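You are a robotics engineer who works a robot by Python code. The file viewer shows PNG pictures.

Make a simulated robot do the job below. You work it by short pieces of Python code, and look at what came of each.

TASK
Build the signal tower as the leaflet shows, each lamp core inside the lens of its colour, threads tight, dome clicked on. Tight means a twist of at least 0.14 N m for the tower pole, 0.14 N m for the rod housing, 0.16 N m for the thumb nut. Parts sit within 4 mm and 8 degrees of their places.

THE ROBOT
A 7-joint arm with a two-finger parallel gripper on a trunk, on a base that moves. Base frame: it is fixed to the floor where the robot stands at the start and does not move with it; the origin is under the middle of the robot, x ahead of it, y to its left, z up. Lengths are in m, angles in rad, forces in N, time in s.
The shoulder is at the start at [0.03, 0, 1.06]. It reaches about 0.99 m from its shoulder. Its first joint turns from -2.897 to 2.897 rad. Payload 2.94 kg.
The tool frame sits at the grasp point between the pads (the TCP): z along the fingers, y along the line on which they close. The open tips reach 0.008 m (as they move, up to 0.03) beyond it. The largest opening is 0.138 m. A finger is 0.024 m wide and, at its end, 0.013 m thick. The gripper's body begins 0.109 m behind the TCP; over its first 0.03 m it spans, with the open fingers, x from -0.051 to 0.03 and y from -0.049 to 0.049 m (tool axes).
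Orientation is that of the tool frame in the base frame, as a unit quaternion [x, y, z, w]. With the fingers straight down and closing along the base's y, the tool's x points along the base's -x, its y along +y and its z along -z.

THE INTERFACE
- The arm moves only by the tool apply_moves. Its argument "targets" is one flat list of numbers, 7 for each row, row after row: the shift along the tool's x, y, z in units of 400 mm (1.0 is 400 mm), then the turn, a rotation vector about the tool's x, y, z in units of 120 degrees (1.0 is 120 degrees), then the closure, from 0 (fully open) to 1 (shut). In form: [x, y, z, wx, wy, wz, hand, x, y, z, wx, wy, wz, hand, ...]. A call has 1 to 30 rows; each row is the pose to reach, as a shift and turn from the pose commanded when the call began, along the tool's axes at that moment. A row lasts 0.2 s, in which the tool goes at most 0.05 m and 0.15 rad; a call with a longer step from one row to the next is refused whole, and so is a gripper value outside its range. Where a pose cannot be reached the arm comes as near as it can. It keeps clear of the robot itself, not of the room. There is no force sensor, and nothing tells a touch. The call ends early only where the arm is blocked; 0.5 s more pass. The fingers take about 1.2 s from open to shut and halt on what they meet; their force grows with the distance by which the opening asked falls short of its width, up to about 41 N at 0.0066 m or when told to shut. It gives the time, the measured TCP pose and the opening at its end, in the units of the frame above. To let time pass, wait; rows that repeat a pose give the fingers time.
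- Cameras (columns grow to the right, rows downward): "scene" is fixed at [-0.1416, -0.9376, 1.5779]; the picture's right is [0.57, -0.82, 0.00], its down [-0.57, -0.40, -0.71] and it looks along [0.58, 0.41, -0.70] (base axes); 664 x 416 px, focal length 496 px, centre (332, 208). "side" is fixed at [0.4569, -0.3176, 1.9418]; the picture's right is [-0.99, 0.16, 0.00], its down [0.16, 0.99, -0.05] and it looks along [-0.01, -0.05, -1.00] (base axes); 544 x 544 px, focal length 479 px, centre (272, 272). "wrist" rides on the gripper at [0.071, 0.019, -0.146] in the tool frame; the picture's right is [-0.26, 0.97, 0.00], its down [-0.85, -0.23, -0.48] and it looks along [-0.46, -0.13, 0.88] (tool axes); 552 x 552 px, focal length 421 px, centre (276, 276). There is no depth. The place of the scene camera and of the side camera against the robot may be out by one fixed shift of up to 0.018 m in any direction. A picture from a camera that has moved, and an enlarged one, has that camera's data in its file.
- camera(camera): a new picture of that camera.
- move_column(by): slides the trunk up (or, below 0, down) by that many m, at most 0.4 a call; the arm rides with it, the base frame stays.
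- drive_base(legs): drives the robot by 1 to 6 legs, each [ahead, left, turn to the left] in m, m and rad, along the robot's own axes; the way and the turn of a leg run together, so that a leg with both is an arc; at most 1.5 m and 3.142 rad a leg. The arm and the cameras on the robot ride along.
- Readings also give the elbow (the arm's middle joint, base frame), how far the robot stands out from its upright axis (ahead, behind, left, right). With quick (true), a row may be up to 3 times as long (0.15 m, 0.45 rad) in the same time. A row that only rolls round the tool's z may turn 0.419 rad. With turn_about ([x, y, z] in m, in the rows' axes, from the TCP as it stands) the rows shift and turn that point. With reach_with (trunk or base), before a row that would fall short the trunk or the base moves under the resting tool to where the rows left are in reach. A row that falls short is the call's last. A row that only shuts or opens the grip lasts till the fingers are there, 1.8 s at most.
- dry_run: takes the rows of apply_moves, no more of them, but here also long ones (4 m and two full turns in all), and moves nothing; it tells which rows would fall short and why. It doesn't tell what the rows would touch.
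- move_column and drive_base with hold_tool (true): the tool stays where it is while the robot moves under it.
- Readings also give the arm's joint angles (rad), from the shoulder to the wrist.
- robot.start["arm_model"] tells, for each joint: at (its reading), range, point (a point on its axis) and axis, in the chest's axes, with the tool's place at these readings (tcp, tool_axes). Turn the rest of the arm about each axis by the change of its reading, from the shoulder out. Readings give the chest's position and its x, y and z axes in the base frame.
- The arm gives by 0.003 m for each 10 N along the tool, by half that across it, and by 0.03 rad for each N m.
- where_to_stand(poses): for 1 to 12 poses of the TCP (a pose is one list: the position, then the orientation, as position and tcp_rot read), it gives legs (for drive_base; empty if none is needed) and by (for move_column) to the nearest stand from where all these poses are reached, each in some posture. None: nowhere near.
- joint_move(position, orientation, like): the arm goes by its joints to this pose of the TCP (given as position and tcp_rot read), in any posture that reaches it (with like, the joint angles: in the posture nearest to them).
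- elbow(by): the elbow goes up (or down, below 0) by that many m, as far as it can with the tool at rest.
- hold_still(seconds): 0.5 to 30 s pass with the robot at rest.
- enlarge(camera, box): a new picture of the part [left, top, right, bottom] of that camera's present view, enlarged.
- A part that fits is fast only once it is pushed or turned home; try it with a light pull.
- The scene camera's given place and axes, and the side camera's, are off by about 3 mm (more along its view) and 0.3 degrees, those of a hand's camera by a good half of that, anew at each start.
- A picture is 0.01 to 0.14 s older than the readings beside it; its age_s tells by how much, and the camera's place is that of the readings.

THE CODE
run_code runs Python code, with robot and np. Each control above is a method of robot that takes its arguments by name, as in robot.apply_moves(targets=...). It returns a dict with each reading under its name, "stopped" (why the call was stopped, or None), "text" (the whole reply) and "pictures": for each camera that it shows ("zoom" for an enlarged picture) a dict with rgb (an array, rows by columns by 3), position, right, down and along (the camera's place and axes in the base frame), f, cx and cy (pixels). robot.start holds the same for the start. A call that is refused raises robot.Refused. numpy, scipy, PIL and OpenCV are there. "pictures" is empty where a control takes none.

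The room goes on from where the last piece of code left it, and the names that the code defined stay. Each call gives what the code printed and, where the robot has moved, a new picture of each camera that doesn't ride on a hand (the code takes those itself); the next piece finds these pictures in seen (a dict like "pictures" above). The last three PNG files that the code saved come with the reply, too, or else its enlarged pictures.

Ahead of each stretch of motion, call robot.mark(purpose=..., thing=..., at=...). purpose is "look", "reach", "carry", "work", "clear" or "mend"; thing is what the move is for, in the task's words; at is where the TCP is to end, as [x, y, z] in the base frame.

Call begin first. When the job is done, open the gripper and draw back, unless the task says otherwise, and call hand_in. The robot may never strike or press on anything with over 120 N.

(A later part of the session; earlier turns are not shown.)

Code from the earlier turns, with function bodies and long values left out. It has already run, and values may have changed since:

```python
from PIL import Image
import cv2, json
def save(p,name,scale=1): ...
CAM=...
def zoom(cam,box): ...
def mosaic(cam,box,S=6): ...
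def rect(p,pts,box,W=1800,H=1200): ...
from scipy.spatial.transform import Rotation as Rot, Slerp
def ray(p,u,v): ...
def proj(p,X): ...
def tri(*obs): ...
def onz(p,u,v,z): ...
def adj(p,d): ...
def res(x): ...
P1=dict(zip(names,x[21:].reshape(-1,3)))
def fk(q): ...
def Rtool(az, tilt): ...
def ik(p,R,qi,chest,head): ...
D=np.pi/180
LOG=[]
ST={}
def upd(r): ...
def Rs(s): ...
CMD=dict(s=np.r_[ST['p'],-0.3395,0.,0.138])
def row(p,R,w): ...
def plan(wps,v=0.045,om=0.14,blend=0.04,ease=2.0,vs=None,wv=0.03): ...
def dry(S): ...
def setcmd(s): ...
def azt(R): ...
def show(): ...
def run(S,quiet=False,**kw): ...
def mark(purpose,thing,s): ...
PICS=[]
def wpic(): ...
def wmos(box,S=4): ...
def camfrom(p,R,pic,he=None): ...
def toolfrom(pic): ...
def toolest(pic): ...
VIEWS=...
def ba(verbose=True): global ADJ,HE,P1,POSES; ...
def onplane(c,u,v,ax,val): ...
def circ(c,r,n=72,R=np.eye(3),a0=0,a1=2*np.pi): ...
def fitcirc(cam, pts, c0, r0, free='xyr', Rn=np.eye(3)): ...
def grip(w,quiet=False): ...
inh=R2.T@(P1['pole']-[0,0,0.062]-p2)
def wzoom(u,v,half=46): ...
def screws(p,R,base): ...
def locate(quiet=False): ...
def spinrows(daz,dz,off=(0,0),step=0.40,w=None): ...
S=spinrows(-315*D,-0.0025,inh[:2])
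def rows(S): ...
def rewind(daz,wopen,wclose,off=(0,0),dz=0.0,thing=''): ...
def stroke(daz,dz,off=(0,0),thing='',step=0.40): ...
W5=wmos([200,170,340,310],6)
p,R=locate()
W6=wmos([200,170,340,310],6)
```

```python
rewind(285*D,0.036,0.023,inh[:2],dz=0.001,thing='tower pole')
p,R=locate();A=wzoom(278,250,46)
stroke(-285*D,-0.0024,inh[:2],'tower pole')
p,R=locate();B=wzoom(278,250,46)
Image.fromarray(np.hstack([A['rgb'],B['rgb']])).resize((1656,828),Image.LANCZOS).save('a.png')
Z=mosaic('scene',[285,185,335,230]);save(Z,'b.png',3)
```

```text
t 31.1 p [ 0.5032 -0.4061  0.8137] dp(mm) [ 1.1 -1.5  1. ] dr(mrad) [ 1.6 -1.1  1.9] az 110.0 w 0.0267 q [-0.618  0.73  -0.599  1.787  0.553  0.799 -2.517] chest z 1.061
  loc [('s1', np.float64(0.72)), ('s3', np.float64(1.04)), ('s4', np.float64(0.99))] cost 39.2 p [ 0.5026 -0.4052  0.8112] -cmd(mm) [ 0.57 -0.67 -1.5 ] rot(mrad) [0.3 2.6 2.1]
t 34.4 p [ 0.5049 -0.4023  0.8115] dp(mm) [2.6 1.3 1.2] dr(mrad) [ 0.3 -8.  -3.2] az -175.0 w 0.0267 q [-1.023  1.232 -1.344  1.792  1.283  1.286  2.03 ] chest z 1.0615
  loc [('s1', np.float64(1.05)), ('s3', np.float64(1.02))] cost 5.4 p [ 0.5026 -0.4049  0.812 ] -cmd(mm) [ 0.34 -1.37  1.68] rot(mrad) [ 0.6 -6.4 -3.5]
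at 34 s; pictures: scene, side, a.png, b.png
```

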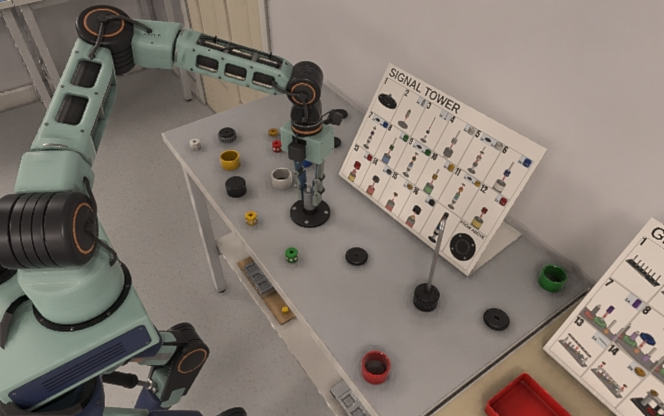

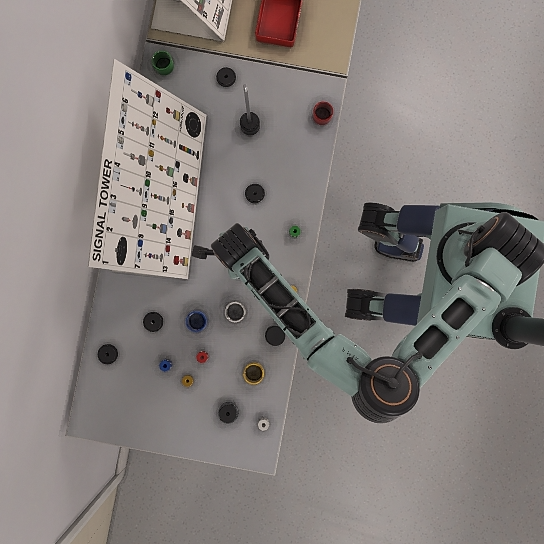

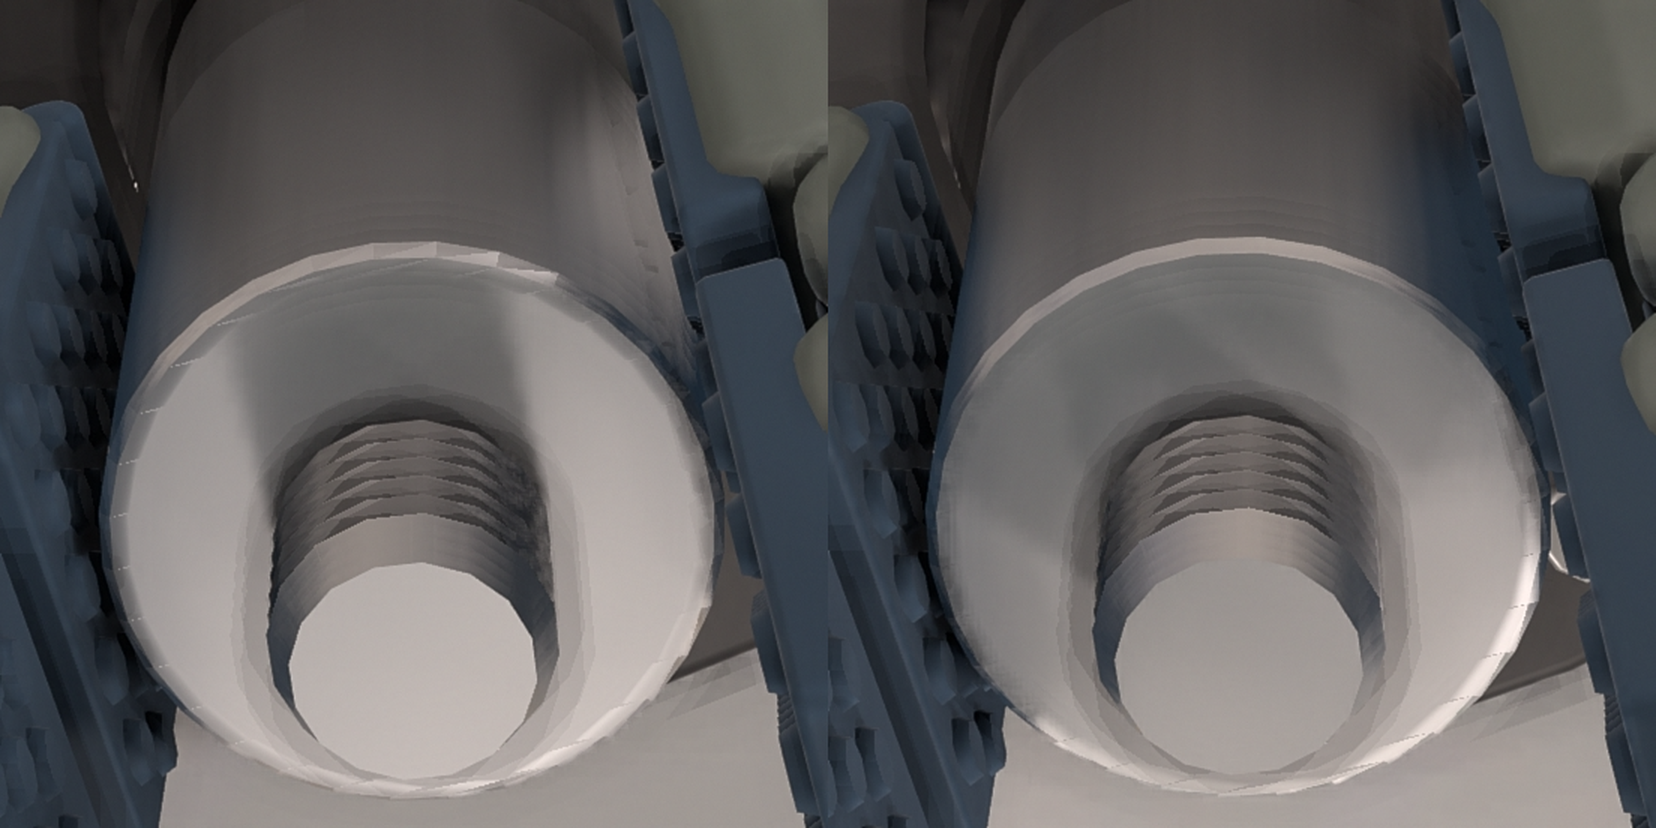

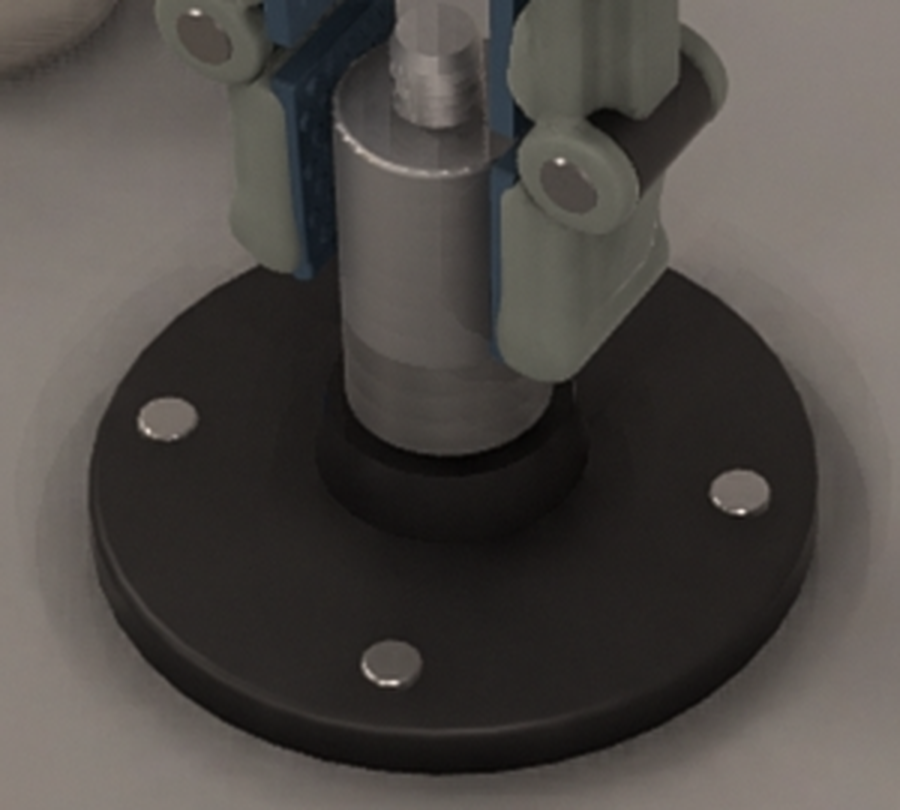

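```python
stroke(-42*D,-0.0003,inh[:2],'tower pole',step=0.25)
p,R=locate();B=wzoom(278,250,46)
Image.fromarray(np.hstack([A['rgb'],B['rgb']])).resize((1656,828),Image.LANCZOS).save('a.png')
```

```text
t 35.9 p [ 0.5041 -0.4045  0.8118] dp(mm) [ 1.8 -0.3  1.8] dr(mrad) [ 3.2 -3.2 -1.5] az -217.0 w 0.0267 q [-1.031  1.279 -1.389  1.791  1.323  1.337  2.747] chest z 1.0593
  loc [('s1', np.float64(1.01)), ('s3', np.float64(1.04))] cost 0.8 p [ 0.5029 -0.4054  0.8118] -cmd(mm) [ 0.58 -1.19  1.78] rot(mrad) [ 2.2 -3.2 -2.3]
at 36 s; pictures: scene, side, a.png
```

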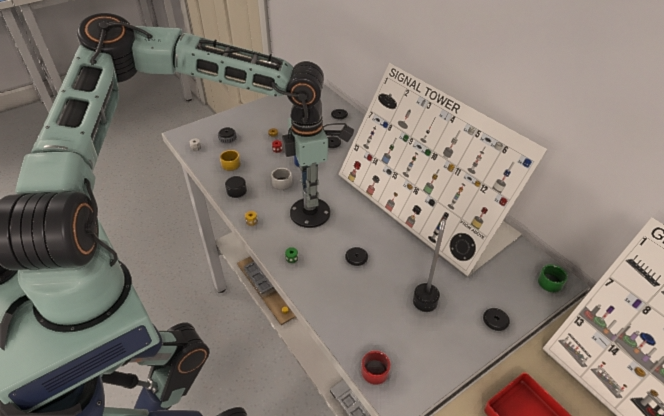

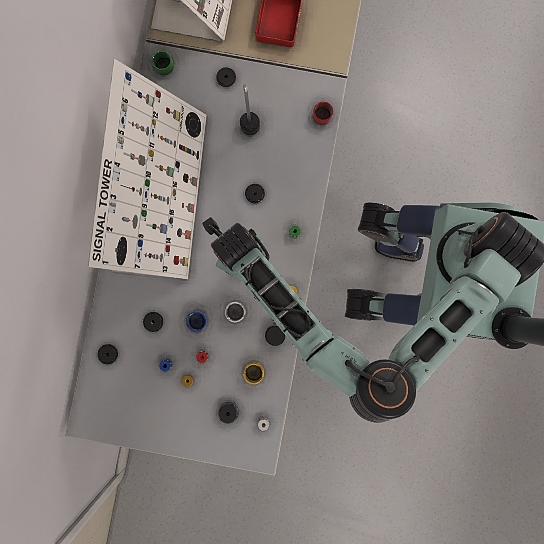

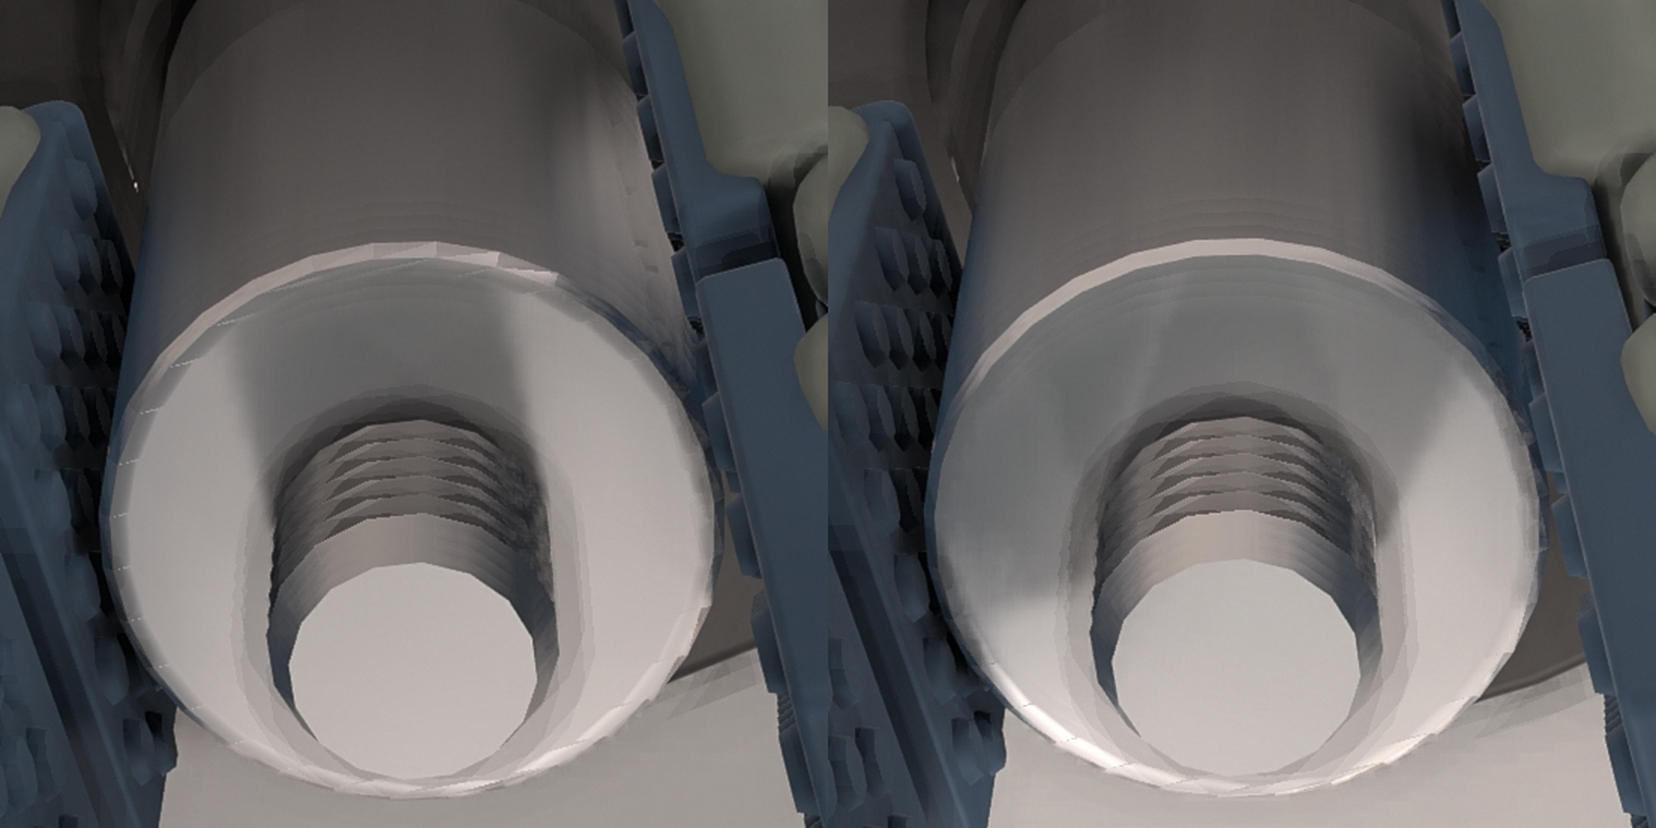

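```python
rewind(217*D,0.036,0.023,inh[:2],dz=0.001,thing='tower pole')
p,R=locate();A=wzoom(278,250,46)
stroke(-100*D,-0.0012,inh[:2],'tower pole',step=0.25)
p,R=locate();B=wzoom(278,250,46)
Image.fromarray(np.hstack([A['rgb'],B['rgb']])).resize((1656,828),Image.LANCZOS).save('a.png')
```

```text
t 39.8 p [ 0.5026 -0.4029  0.8113] dp(mm) [1.9 1.3 0.3] dr(mrad) [6. 0. 4.] az 0.0 w 0.0265 q [-0.873  0.922 -0.993  1.794  0.939  0.983 -0.864] chest z 1.0607
  loc [('s2', np.float64(1.02)), ('s4', np.float64(1.02))] cost 5.8 p [ 0.5022 -0.4056  0.8122] -cmd(mm) [ 1.52 -1.43  1.2 ] rot(mrad) [ 5.7 -1.2  2.5]
t 42.0 p [ 0.5028 -0.4025  0.8114] dp(mm) [1.4 0.6 1.6] dr(mrad) [ 1.  -4.3  0.4] az -100.0 w 0.0265 q [-0.986  1.114 -1.225  1.794  1.168  1.164  0.766] chest z 1.0613
  loc [('s1', np.float64(1.06)), ('s2', np.float64(1.02))] cost 5.2 p [ 0.5021 -0.4051  0.8114] -cmd(mm) [ 0.74 -2.    1.63] rot(mrad) [ 0.9 -4.2 -2.2]
at 42 s; pictures: scene, side, a.png
```

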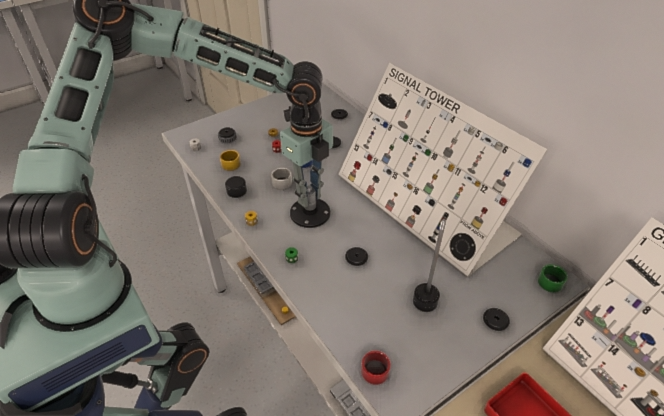

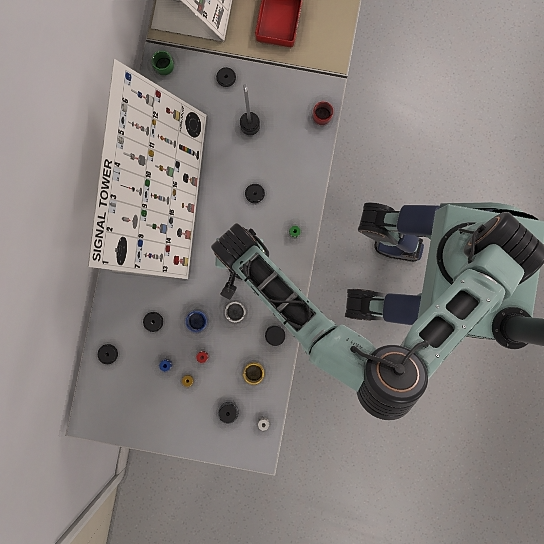

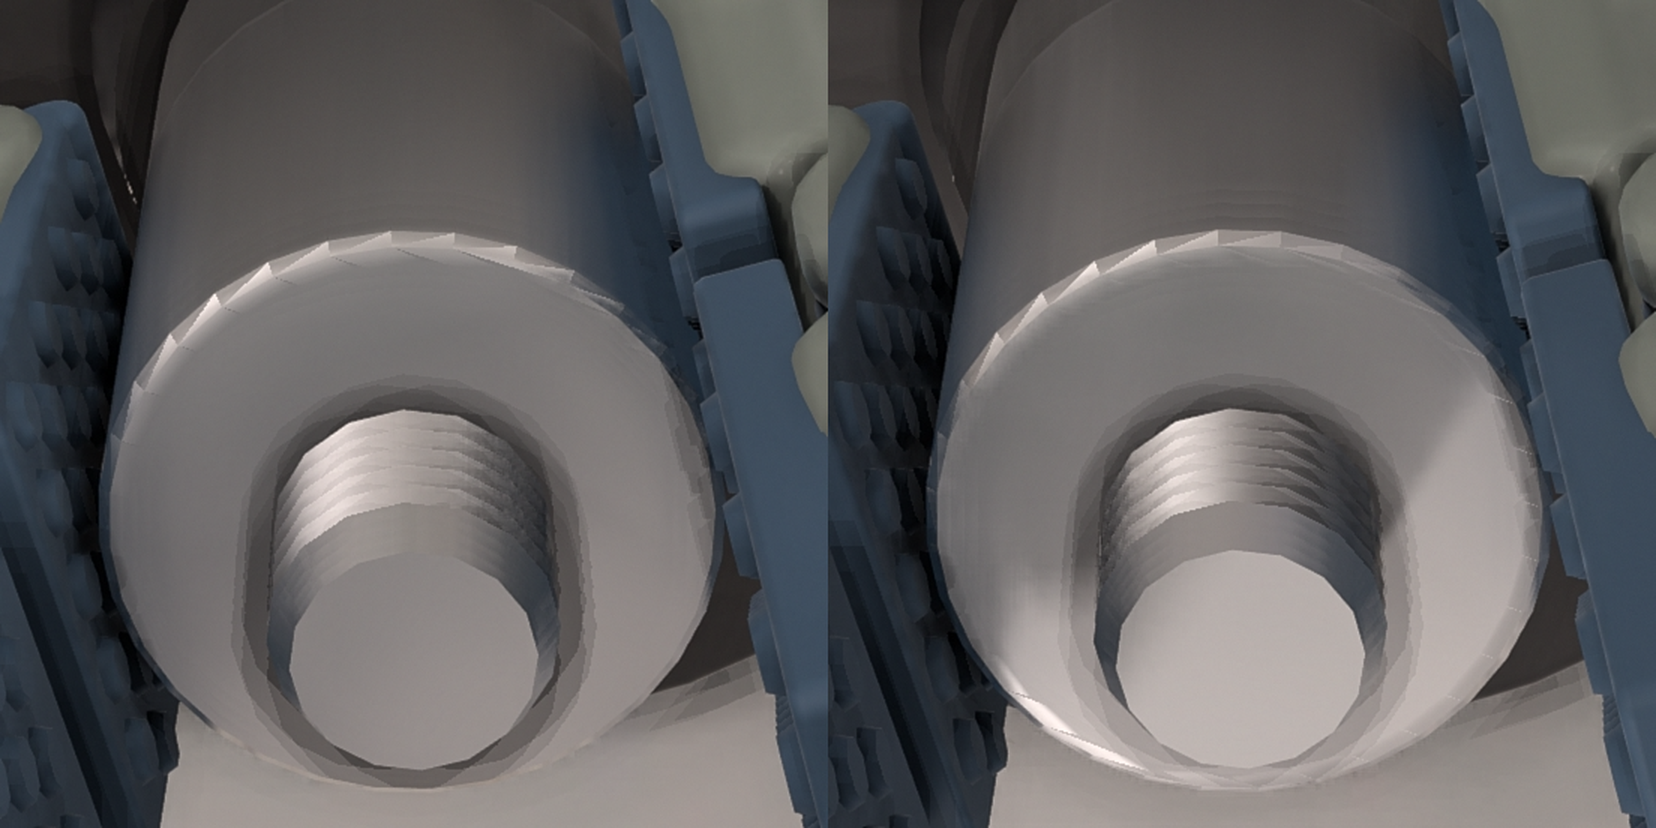

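```python
stroke(-100*D,-0.0004,inh[:2],'tower pole',step=0.25)
p,R=locate();B=wzoom(278,250,46)
Image.fromarray(np.hstack([A['rgb'],B['rgb']])).resize((1656,828),Image.LANCZOS).save('a.png')
```

```text
t 44.1 p [ 0.5036 -0.4039  0.8107] dp(mm) [1.2 0.  1.3] dr(mrad) [ 1.6 -2.3  3.3] az -200.0 w 0.0267 q [-1.028  1.267 -1.37   1.792  1.312  1.318  2.449] chest z 1.0617
  loc [('s1', np.float64(1.01)), ('s3', np.float64(1.03))] cost 0.3 p [ 0.5021 -0.4048  0.8106] -cmd(mm) [-0.27 -0.92  1.23] rot(mrad) [ 2.3 -2.5  3.5]
at 44 s; pictures: scene, side, a.png
```

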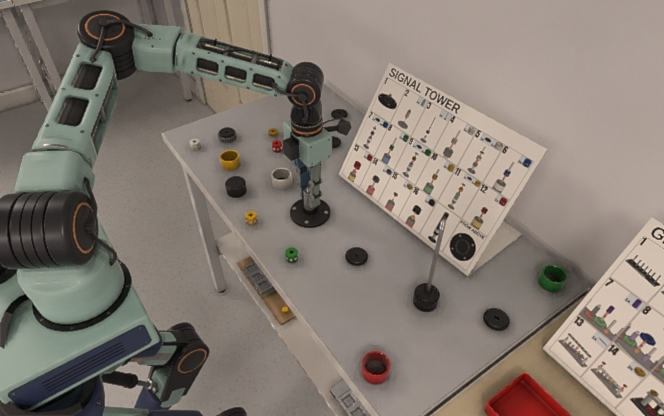

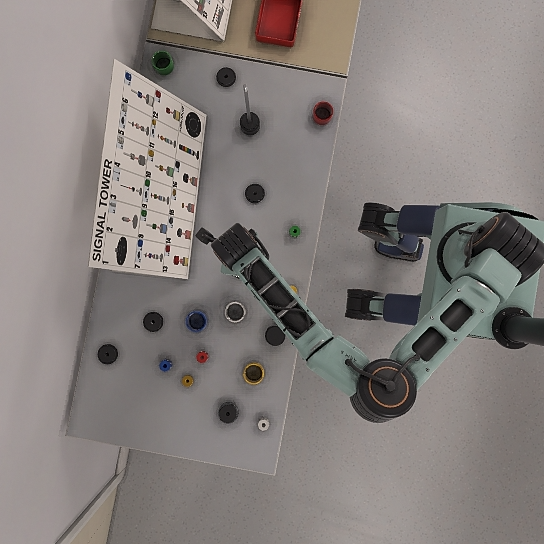

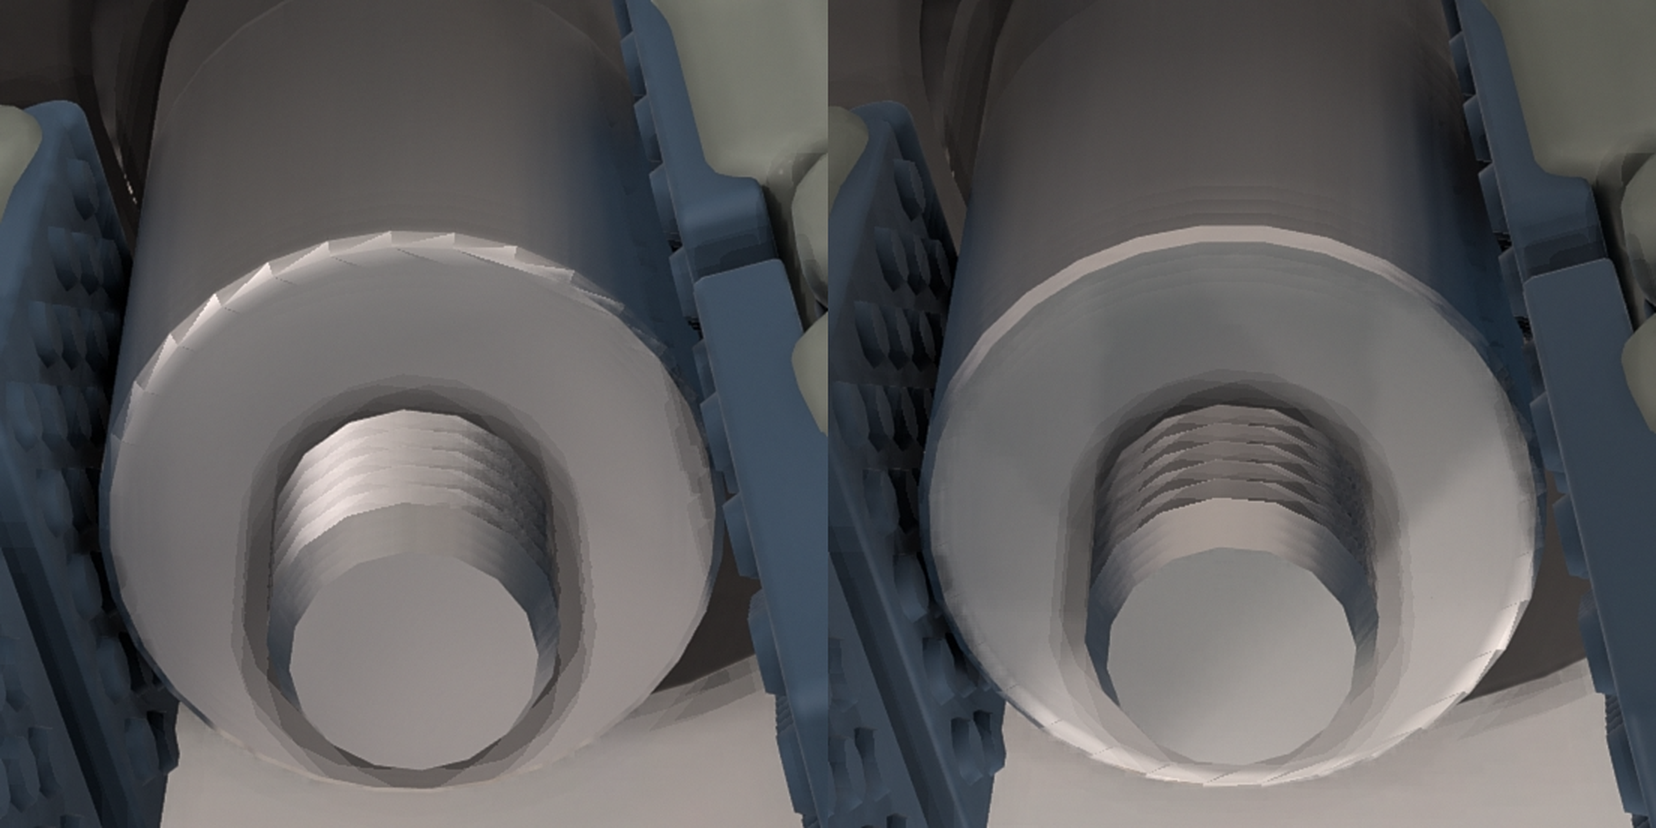

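```python
Rch=Rot.from_euler('z',-0.3370).as_matrix()
def yawerr(l):
    t,Rq,_=fk(l[3]);e=Rot.from_matrix(Rch@Rq@Rs(l[0]).T).as_rotvec();e2=Rot.from_matrix(l[2]@Rs(l[0]).T).as_rotvec();return e*1e3,e2*1e3
for l in LOG:print(round(l[0][3]/D),l[4],*[a.round(1) for a in yawerr(l)])
```

```text
115 0.0499 [ 1.5 -2.8  0.1] [ 2.3 -3.8 -1.6]
115 0.0385 [2.1 0.4 0.4] [0.  0.  0.1]
115 0.0267 [ 2.3 -1.7 -0.5] [0.  0.  0.1]
125 0.0267 [ 4.5  0.2 -0.6] [ 3.6  2.6 -0.5]
125 0.0267 [ 3.7 -0.9 -3.4] [ 3.6  2.6 -0.5]
125 0.0267 [ 4.   1.6 -1. ] [ 3.6  2.6 -0.5]
-190 0.0267 [ 0.3 -4.  -3.2] [ 3.5 -6.3 -3.7]
110 0.0267 [ 5.1 -2.8  2.4] [ 4.9 -3.4  1.9]
-175 0.0267 [ 0.7 -1.3 -4.8] [ 0.1 -2.  -5.2]
110 0.0267 [0.5 0.1 1. ] [ 1.6 -1.1  1.9]
-175 0.0267 [ 1.9 -5.3 -2. ] [ 0.3 -8.  -3.2]
-217 0.0267 [ 2.4 -3.8 -1. ] [ 3.2 -3.2 -1.5]
0 0.0265 [5.6 0.  3.1] [6. 0. 4.]
-100 0.0265 [ 0.3 -3.2 -1.1] [ 1.  -4.3  0.4]
-200 0.0267 [ 2.4 -1.6  4.5] [ 1.6 -2.3  3.3]
at 44 s; pictures: none, as the robot has not moved
```

```python
mark("work","tower pole",CMD['s'])
s0=CMD['s'].copy();s0[5]=0.0195
S=spinrows(-20*D,0,inh[:2],step=0.12,w=0.0195);print(dry(S))
run(np.vstack([s0,S]));print(yawerr(LOG[-1]))
p,R=locate();A=B;B=wzoom(278,250,46)
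Image.fromarray(np.hstack([A['rgb'],B['rgb']])).resize((1656,828),Image.LANCZOS).save('a.png')
```

```text
every row is in reach
t 45.8 p [ 0.504  -0.4043  0.8106] dp(mm) [ 1.7 -0.1  1.2] dr(mrad) [ 0.5 -4.4 16.7] az -220.0 w 0.0265 q [-1.035  1.288 -1.393  1.792  1.33   1.339  2.782] chest z 1.0594
(array([-1.069 , -3.9369, 16.702 ]), array([ 0.5116, -4.4453, 16.6604]))
  loc [('s1', np.float64(1.01)), ('s3', np.float64(1.04))] cost 1.4 p [ 0.5026 -0.4051  0.8106] -cmd(mm) [ 0.34 -0.94  1.22] rot(mrad) [-1.  -4.3 14.4]
at 46 s; pictures: scene, side, a.png
```

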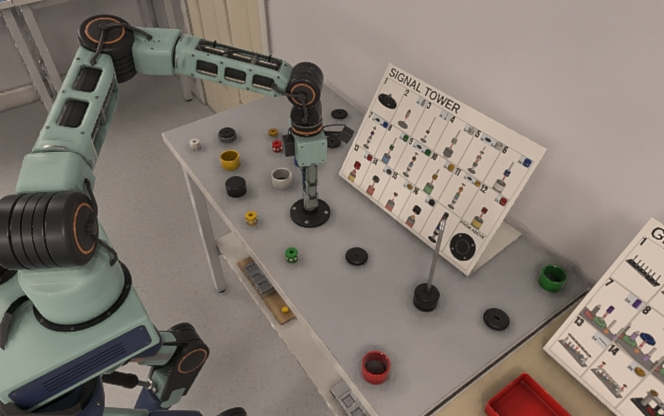

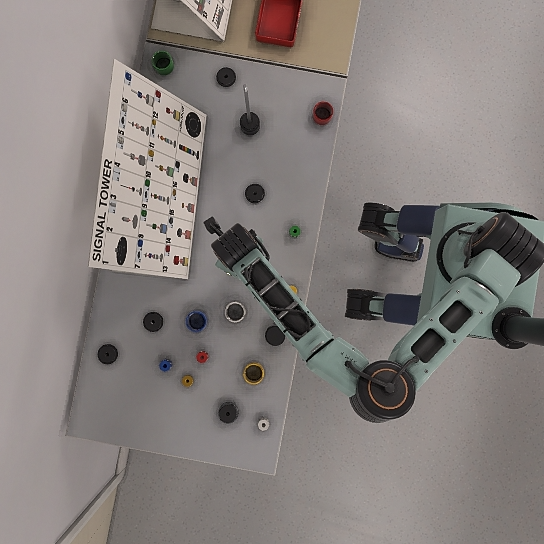

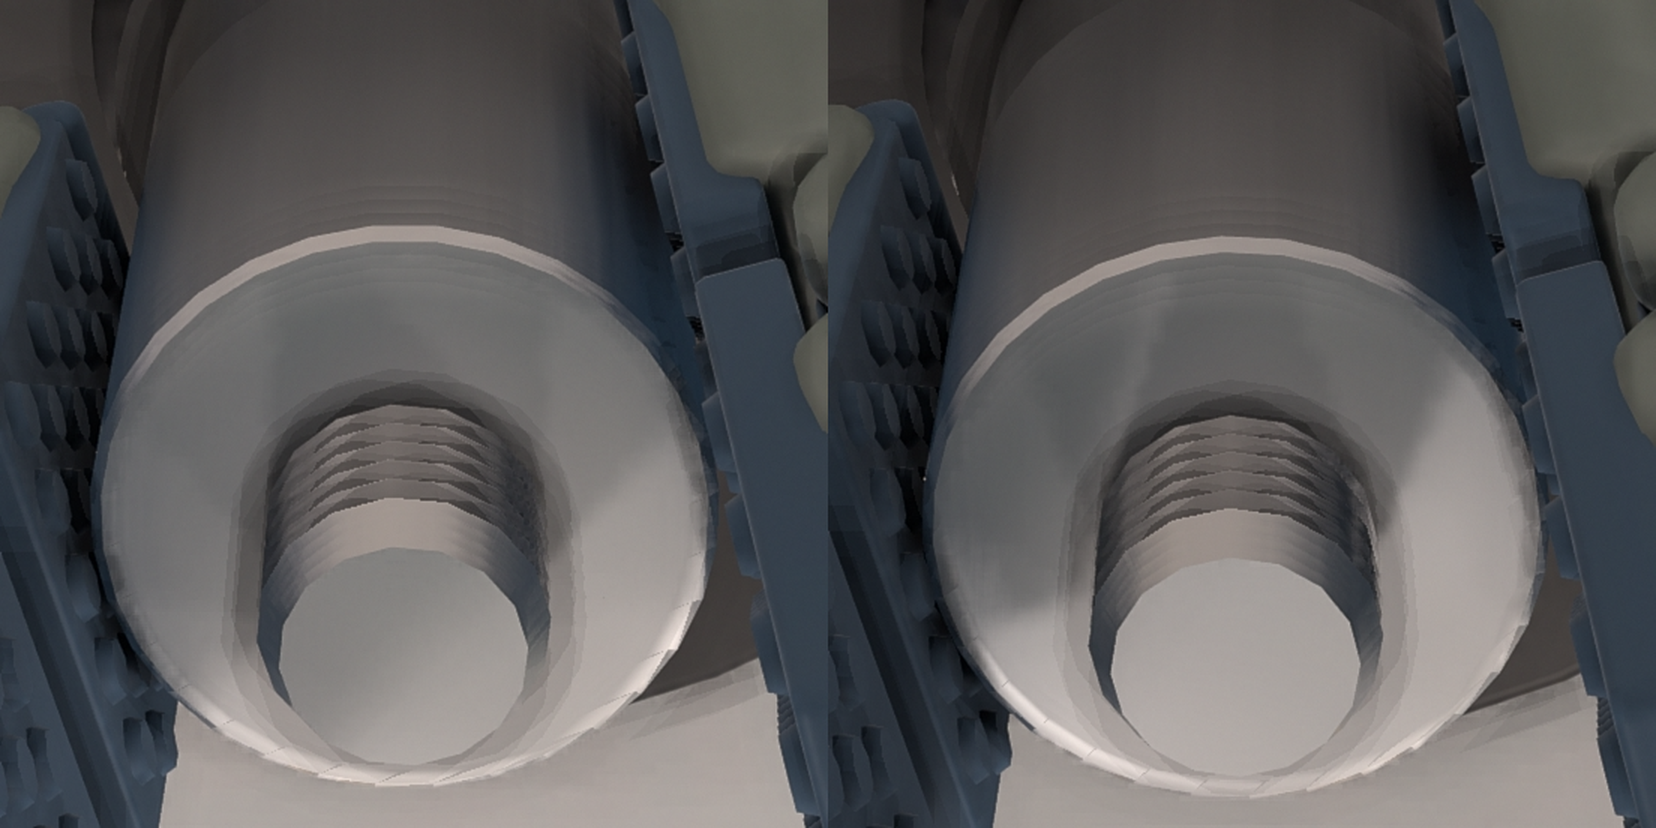

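```python
def addview(w,extra={}):
    v=dict(w);v['f']=w['f']*4;v['cx']=w['cx']*4;v['cy']=w['cy']*4
    ft={k:tuple((uv-[z['cx'],z['cy']])/z['f']*v['f']+[v['cx'],v['cy']]) for k,z,uv,a in w['obs'] if a>0.95};ft.update(extra)
    VIEWS.append((v,ft))
for w in PICS:
    if w.get('obs'):addview(w)
ba(False);print({k:P1[k] for k in ['stud','pole','s1','gcore','dC','rodtop']})
def plan(wps,v=0.045,om=0.14,blend=0.04,ease=2.0,vs=None,wv=0.03,start=None):
    W=[CMD['s'].copy() if start is None else start]+[np.array(w,float) for w in wps];n=len(W)-1
    vs=vs or [v]*n
    dur=[max(np.linalg.norm(W[i+1][:3]-W[i][:3])/vs[i],np.hypot(*(W[i+1][3:5]-W[i][3:5]))/om,abs(W[i+1][5]-W[i][5])/wv,1e-3) for i in range(n)]
    T=np.r_[0,np.cumsum(dur)];W=np.array(W)
    bl=blend if np.ndim(blend) else [blend]*(n-1)
    def at(t):
        s=np.array([np.interp(t,T,W[:,k]) for k in range(6)])
        for i in range(1,n):
            l0=np.linalg.norm(W[i,:3]-W[i-1,:3]);l1=np.linalg.norm(W[i+1,:3]-W[i,:3])
            a=dur[i-1]*min(.5,bl[i-1]/max(l0,1e-6));b=dur[i]*min(.5,bl[i-1]/max(l1,1e-6))
            if a>0 and b>0 and T[i]-a<t<T[i]+b:
                A=W[i]+(W[i-1]-W[i])*a/dur[i-1];B=W[i]+(W[i+1]-W[i])*b/dur[i]
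                tau=t-T[i]+a;u=tau/(2*a) if abs(a-b)<1e-9 else (-a+np.sqrt(a*a+(b-a)*tau))/(b-a)
                s=(1-u)**2*A+2*u*(1-u)*W[i]+u*u*B
        return s
    tot=T[-1];e=min(ease,tot);N=int(np.ceil(tot+e-1e-6))
    for extra in range(30):
        M=N+extra;ts=np.arange(1,M+1)/M*(tot+e)
        def prog(t):
            if e==0:return t
            if t<e:return t*t/(2*e)
            if t>tot:return tot-(tot+e-t)**2/(2*e)
            return t-e/2
        S=np.array([at(prog(t)) for t in ts]);S[-1]=W[-1]
        dS=np.diff(np.vstack([W[0],S]),axis=0)
        if np.linalg.norm(dS[:,:3],axis=1).max()<0.0495 and np.hypot(dS[:,3],dS[:,4]).max()<max(0.1485,om*1.05):break
    return S
rt=P1['rodtop']
s0=CMD['s'].copy();s0[5]=0.040
a=s0.copy();a[2]=0.93;a[3]=-200*D
b=np.r_[0.46,-0.62,1.05,0*D,0,0.04]
c=np.r_[rt[0]-0.0006,rt[1]+0.001,rt[2]+0.029+0.02,75*D,0,0.035]
S=plan([a,b,c],om=0.27,blend=[0.05,0.12],start=s0);print(len(S),dry(S));print(S[:,:4])
```

```text
cost 39.14402604851475 366 HE [-0.0014 -0.0004  0.0008  0.0019 -0.0015 -0.0001] [0.0004 0.0003 0.0012 0.0013 0.0013 0.0013] tip 0.027515558324415292 0.0013501500743301337
[[ 0.0001  0.0004  0.      0.0002  0.0002  0.0002]
 [-0.0002 -0.0001 -0.      0.0013 -0.0002  0.0001]
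 [-0.001  -0.0001 -0.0001 -0.0001  0.0003  0.0007]
 [ 0.0007  0.0003 -0.      0.0002 -0.0004 -0.0001]
 [ 0.0009  0.0002 -0.0003  0.0001 -0.0004 -0.0003]
 [ 0.0004 -0.0003  0.     -0.0002 -0.0002 -0.0003]
 [-0.0004 -0.     -0.0002 -0.0001  0.0002 -0.0004]
 [ 0.      0.0003  0.      0.0001 -0.      0.0001]
 [ 0.0003 -0.0002 -0.0001 -0.0001 -0.0001  0.0001]
 [ 0.0003  0.0006 -0.      0.0003 -0.0001  0.0002]
 [ 0.0001  0.0007  0.0002  0.0003 -0.      0.0001]
 [-0.0007 -0.0011  0.0001 -0.0004  0.0002  0.0002]
 [-0.0005 -0.0001  0.0001 -0.      0.0002 -0.0001]
 [-0.0003 -0.0007  0.0001 -0.0002  0.0001 -0.0002]
 [ 0.0003 -0.0002  0.     -0.0001 -0.0002 -0.0003]
 [-0.      0.0002  0.0001  0.0001 -0.      0.0003]
 [-0.     -0.     -0.0001 -0.0001  0.0001 -0.0003]]
{'stud': array([ 0.5023, -0.4043,  0.7734]), 'pole': array([ 0.4062, -0.3846,  0.8013]), 's1': array([ 0.5369, -0.3879,  0.7498]), 'gcore': array([ 0.3683, -0.4564,  0.7623]), 'dC': array([ 0.4516, -0.5689,  0.7493]), 'rodtop': array([ 0.4374, -0.7441,  0.9738])}
23 every row is in reach
[[ 0.5023 -0.4042  0.8201 -3.8087]
 [ 0.5023 -0.4042  0.8523 -3.7156]
 [ 0.5021 -0.4051  0.8942 -3.5806]
 [ 0.5005 -0.4134  0.9206 -3.3847]
 [ 0.4981 -0.4258  0.9378 -3.153 ]
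 [ 0.4952 -0.4407  0.95   -2.9016]
 [ 0.492  -0.4569  0.9593 -2.6389]
 [ 0.4888 -0.4732  0.9683 -2.3753]
 [ 0.4856 -0.4895  0.9774 -2.1117]
 [ 0.4824 -0.5058  0.9865 -1.8481]
 [ 0.4792 -0.5221  0.9955 -1.5844]
 [ 0.476  -0.5386  1.0042 -1.3208]
 [ 0.4727 -0.5554  1.0123 -1.0572]
 [ 0.4693 -0.5727  1.0197 -0.7936]
 [ 0.4659 -0.5904  1.0264 -0.53  ]
 [ 0.4623 -0.6087  1.032  -0.2663]
 [ 0.4586 -0.6278  1.0363 -0.0027]
 [ 0.4548 -0.648   1.0387  0.2609]
 [ 0.4506 -0.6698  1.0383  0.5245]
 [ 0.446  -0.6941  1.0336  0.7881]
 [ 0.4414 -0.7189  1.0282  1.0516]
 [ 0.4379 -0.7371  1.0241  1.2446]
 [ 0.4368 -0.7431  1.0228  1.309 ]]
at 46 s; pictures: scene, side
```

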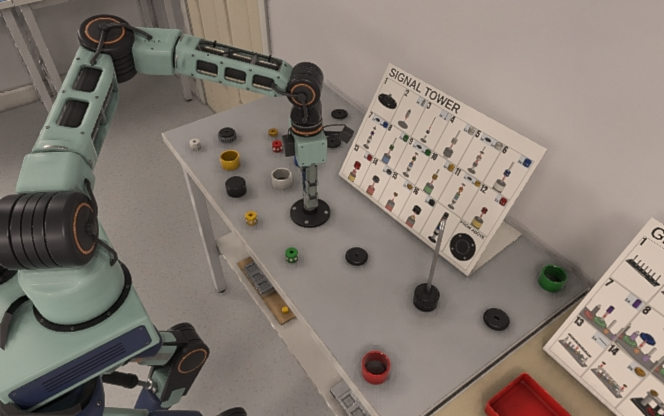

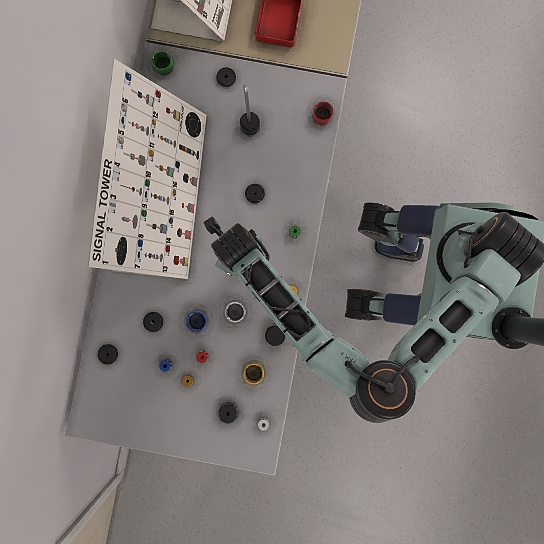

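```python
mark("clear","tower pole",s0);grip(0.040)
mark("reach","rod housing",c)
try: run(S)
except robot.Refused as e:
    print('refused',e);S=plan([a,b,c],om=0.14,blend=[0.05,0.12]);run(S)
w=wpic();save(w,'a.png',2)
```

```text
t 46.3 p [ 0.504  -0.4042  0.8106] dp(mm) [1.7 0.  1.2] dr(mrad) [ 0.5 -4.4 -2.3] az -220.0 w 0.0404 q [-1.035  1.288 -1.395  1.792  1.332  1.34   2.798] chest z 1.0594
refused row 4 steps farther than a row can; nothing moved
t 55.0 p [ 0.4376 -0.7437  1.0234] dp(mm) [ 0.8 -0.6  0.6] dr(mrad) [ 1.2 -1.6 -2. ] az 75.0 w 0.0352 q [ 0.11   0.73  -0.641  1.091  0.414  1.438 -2.318] chest z 1.06
at 55 s; pictures: scene, side, a.png
```

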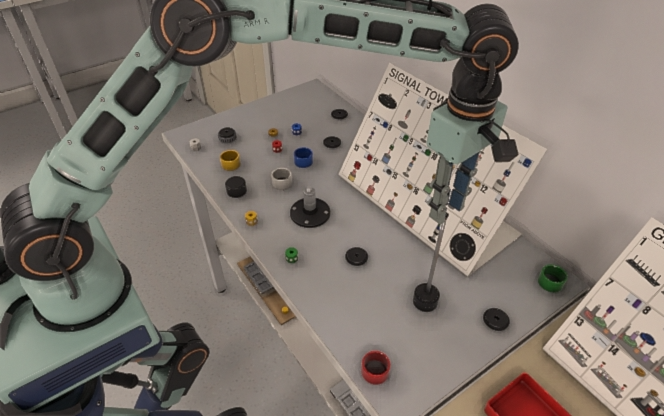

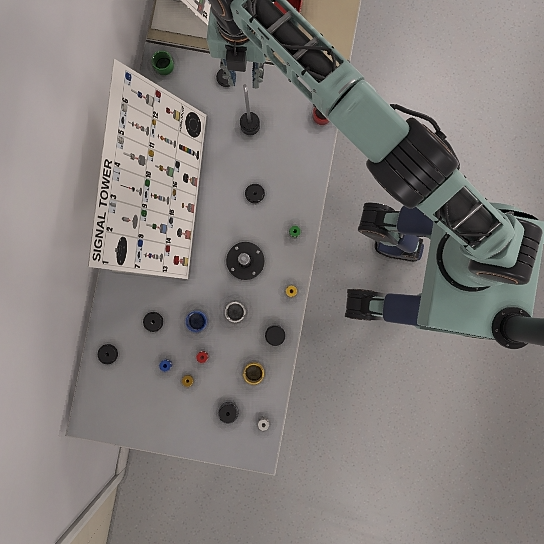

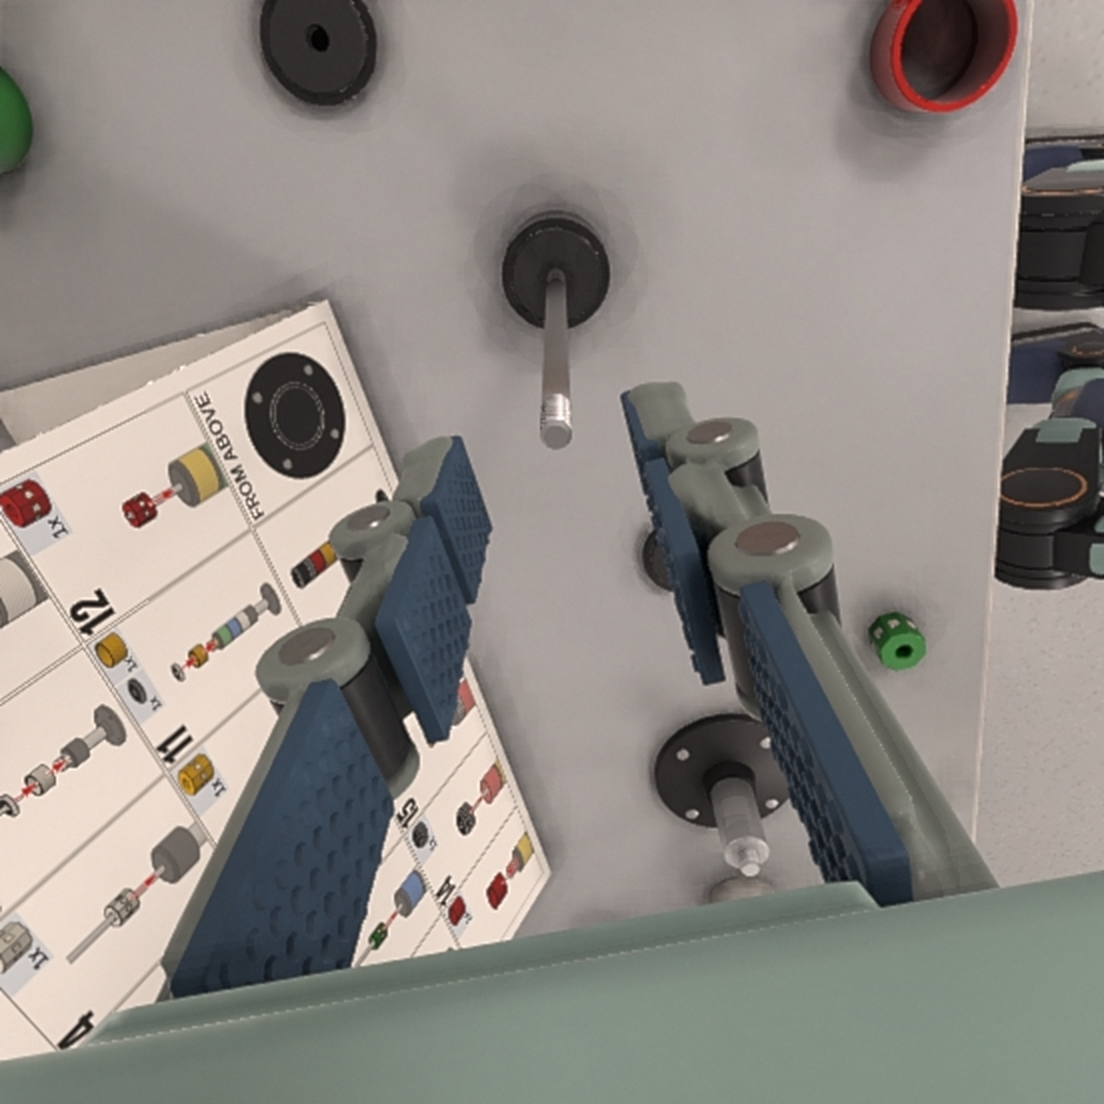

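```python
def mosaic(cam,box,S=6):
    C=CAM[cam]; l,t,r_,b=box
    W=int((r_-l)*S);H=int((b-t)*S)
    ref=robot.camera(camera=cam)['pictures'][cam];C['f']=ref['f']
    acc=np.zeros((H,W,3),np.float32);wt=np.zeros((H,W),np.float32)
    tw,th=C['W']/S,C['H']/S
    nx=max(1,int(np.ceil((r_-l)/(tw-6))));ny=max(1,int(np.ceil((b-t)/(th-6))))
    uu,vv=np.meshgrid(np.arange(W)+.5,np.arange(H)+.5)
    rf=cv2.remap(ref['rgb'],(l+uu/S-.5).astype(np.float32),(t+vv/S-.5).astype(np.float32),cv2.INTER_LINEAR).astype(np.float32)
    for i in range(nx):
        for j in range(ny):
            cx=l+(i+.5)*(r_-l)/nx;cy=t+(j+.5)*(b-t)/ny
            cx=min(max(cx,tw/2),C['W']-tw/2);cy=min(max(cy,th/2),C['H']-th/2)
            p=zoom(cam,[cx-tw/2,cy-th/2,cx+tw/2,cy+th/2])
            k=p['f']/C['f']
            mx=((l+uu/S-C['cx'])*k+p['cx']-.5).astype(np.float32);my=((t+vv/S-C['cy'])*k+p['cy']-.5).astype(np.float32)
            im=cv2.remap(p['rgb'],mx,my,cv2.INTER_CUBIC,borderMode=cv2.BORDER_REPLICATE).astype(np.float32)
            w=np.clip(np.minimum(np.minimum(mx+1,C['W']-mx),np.minimum(my+1,C['H']-my)),0,20)
            m=w>0;im*=rf[m].mean(0)/im[m].mean(0)
            acc+=im*w[...,None];wt+=w
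    out=dict(p);out['rgb']=np.clip(acc/np.maximum(wt,1e-6)[...,None],0,255).astype(np.uint8)
    out['f']=C['f']*S;out['cx']=(C['cx']-l)*S;out['cy']=(C['cy']-t)*S
    return out
def bright(p,g=0.6):
    q=dict(p);q['rgb']=(255*(p['rgb']/255.)**g).astype(np.uint8);return q
W7=wmos([110,0,520,450],4);save(bright(W7,.8),'a.png')
```

```text
at 55 s; pictures: a.png
```

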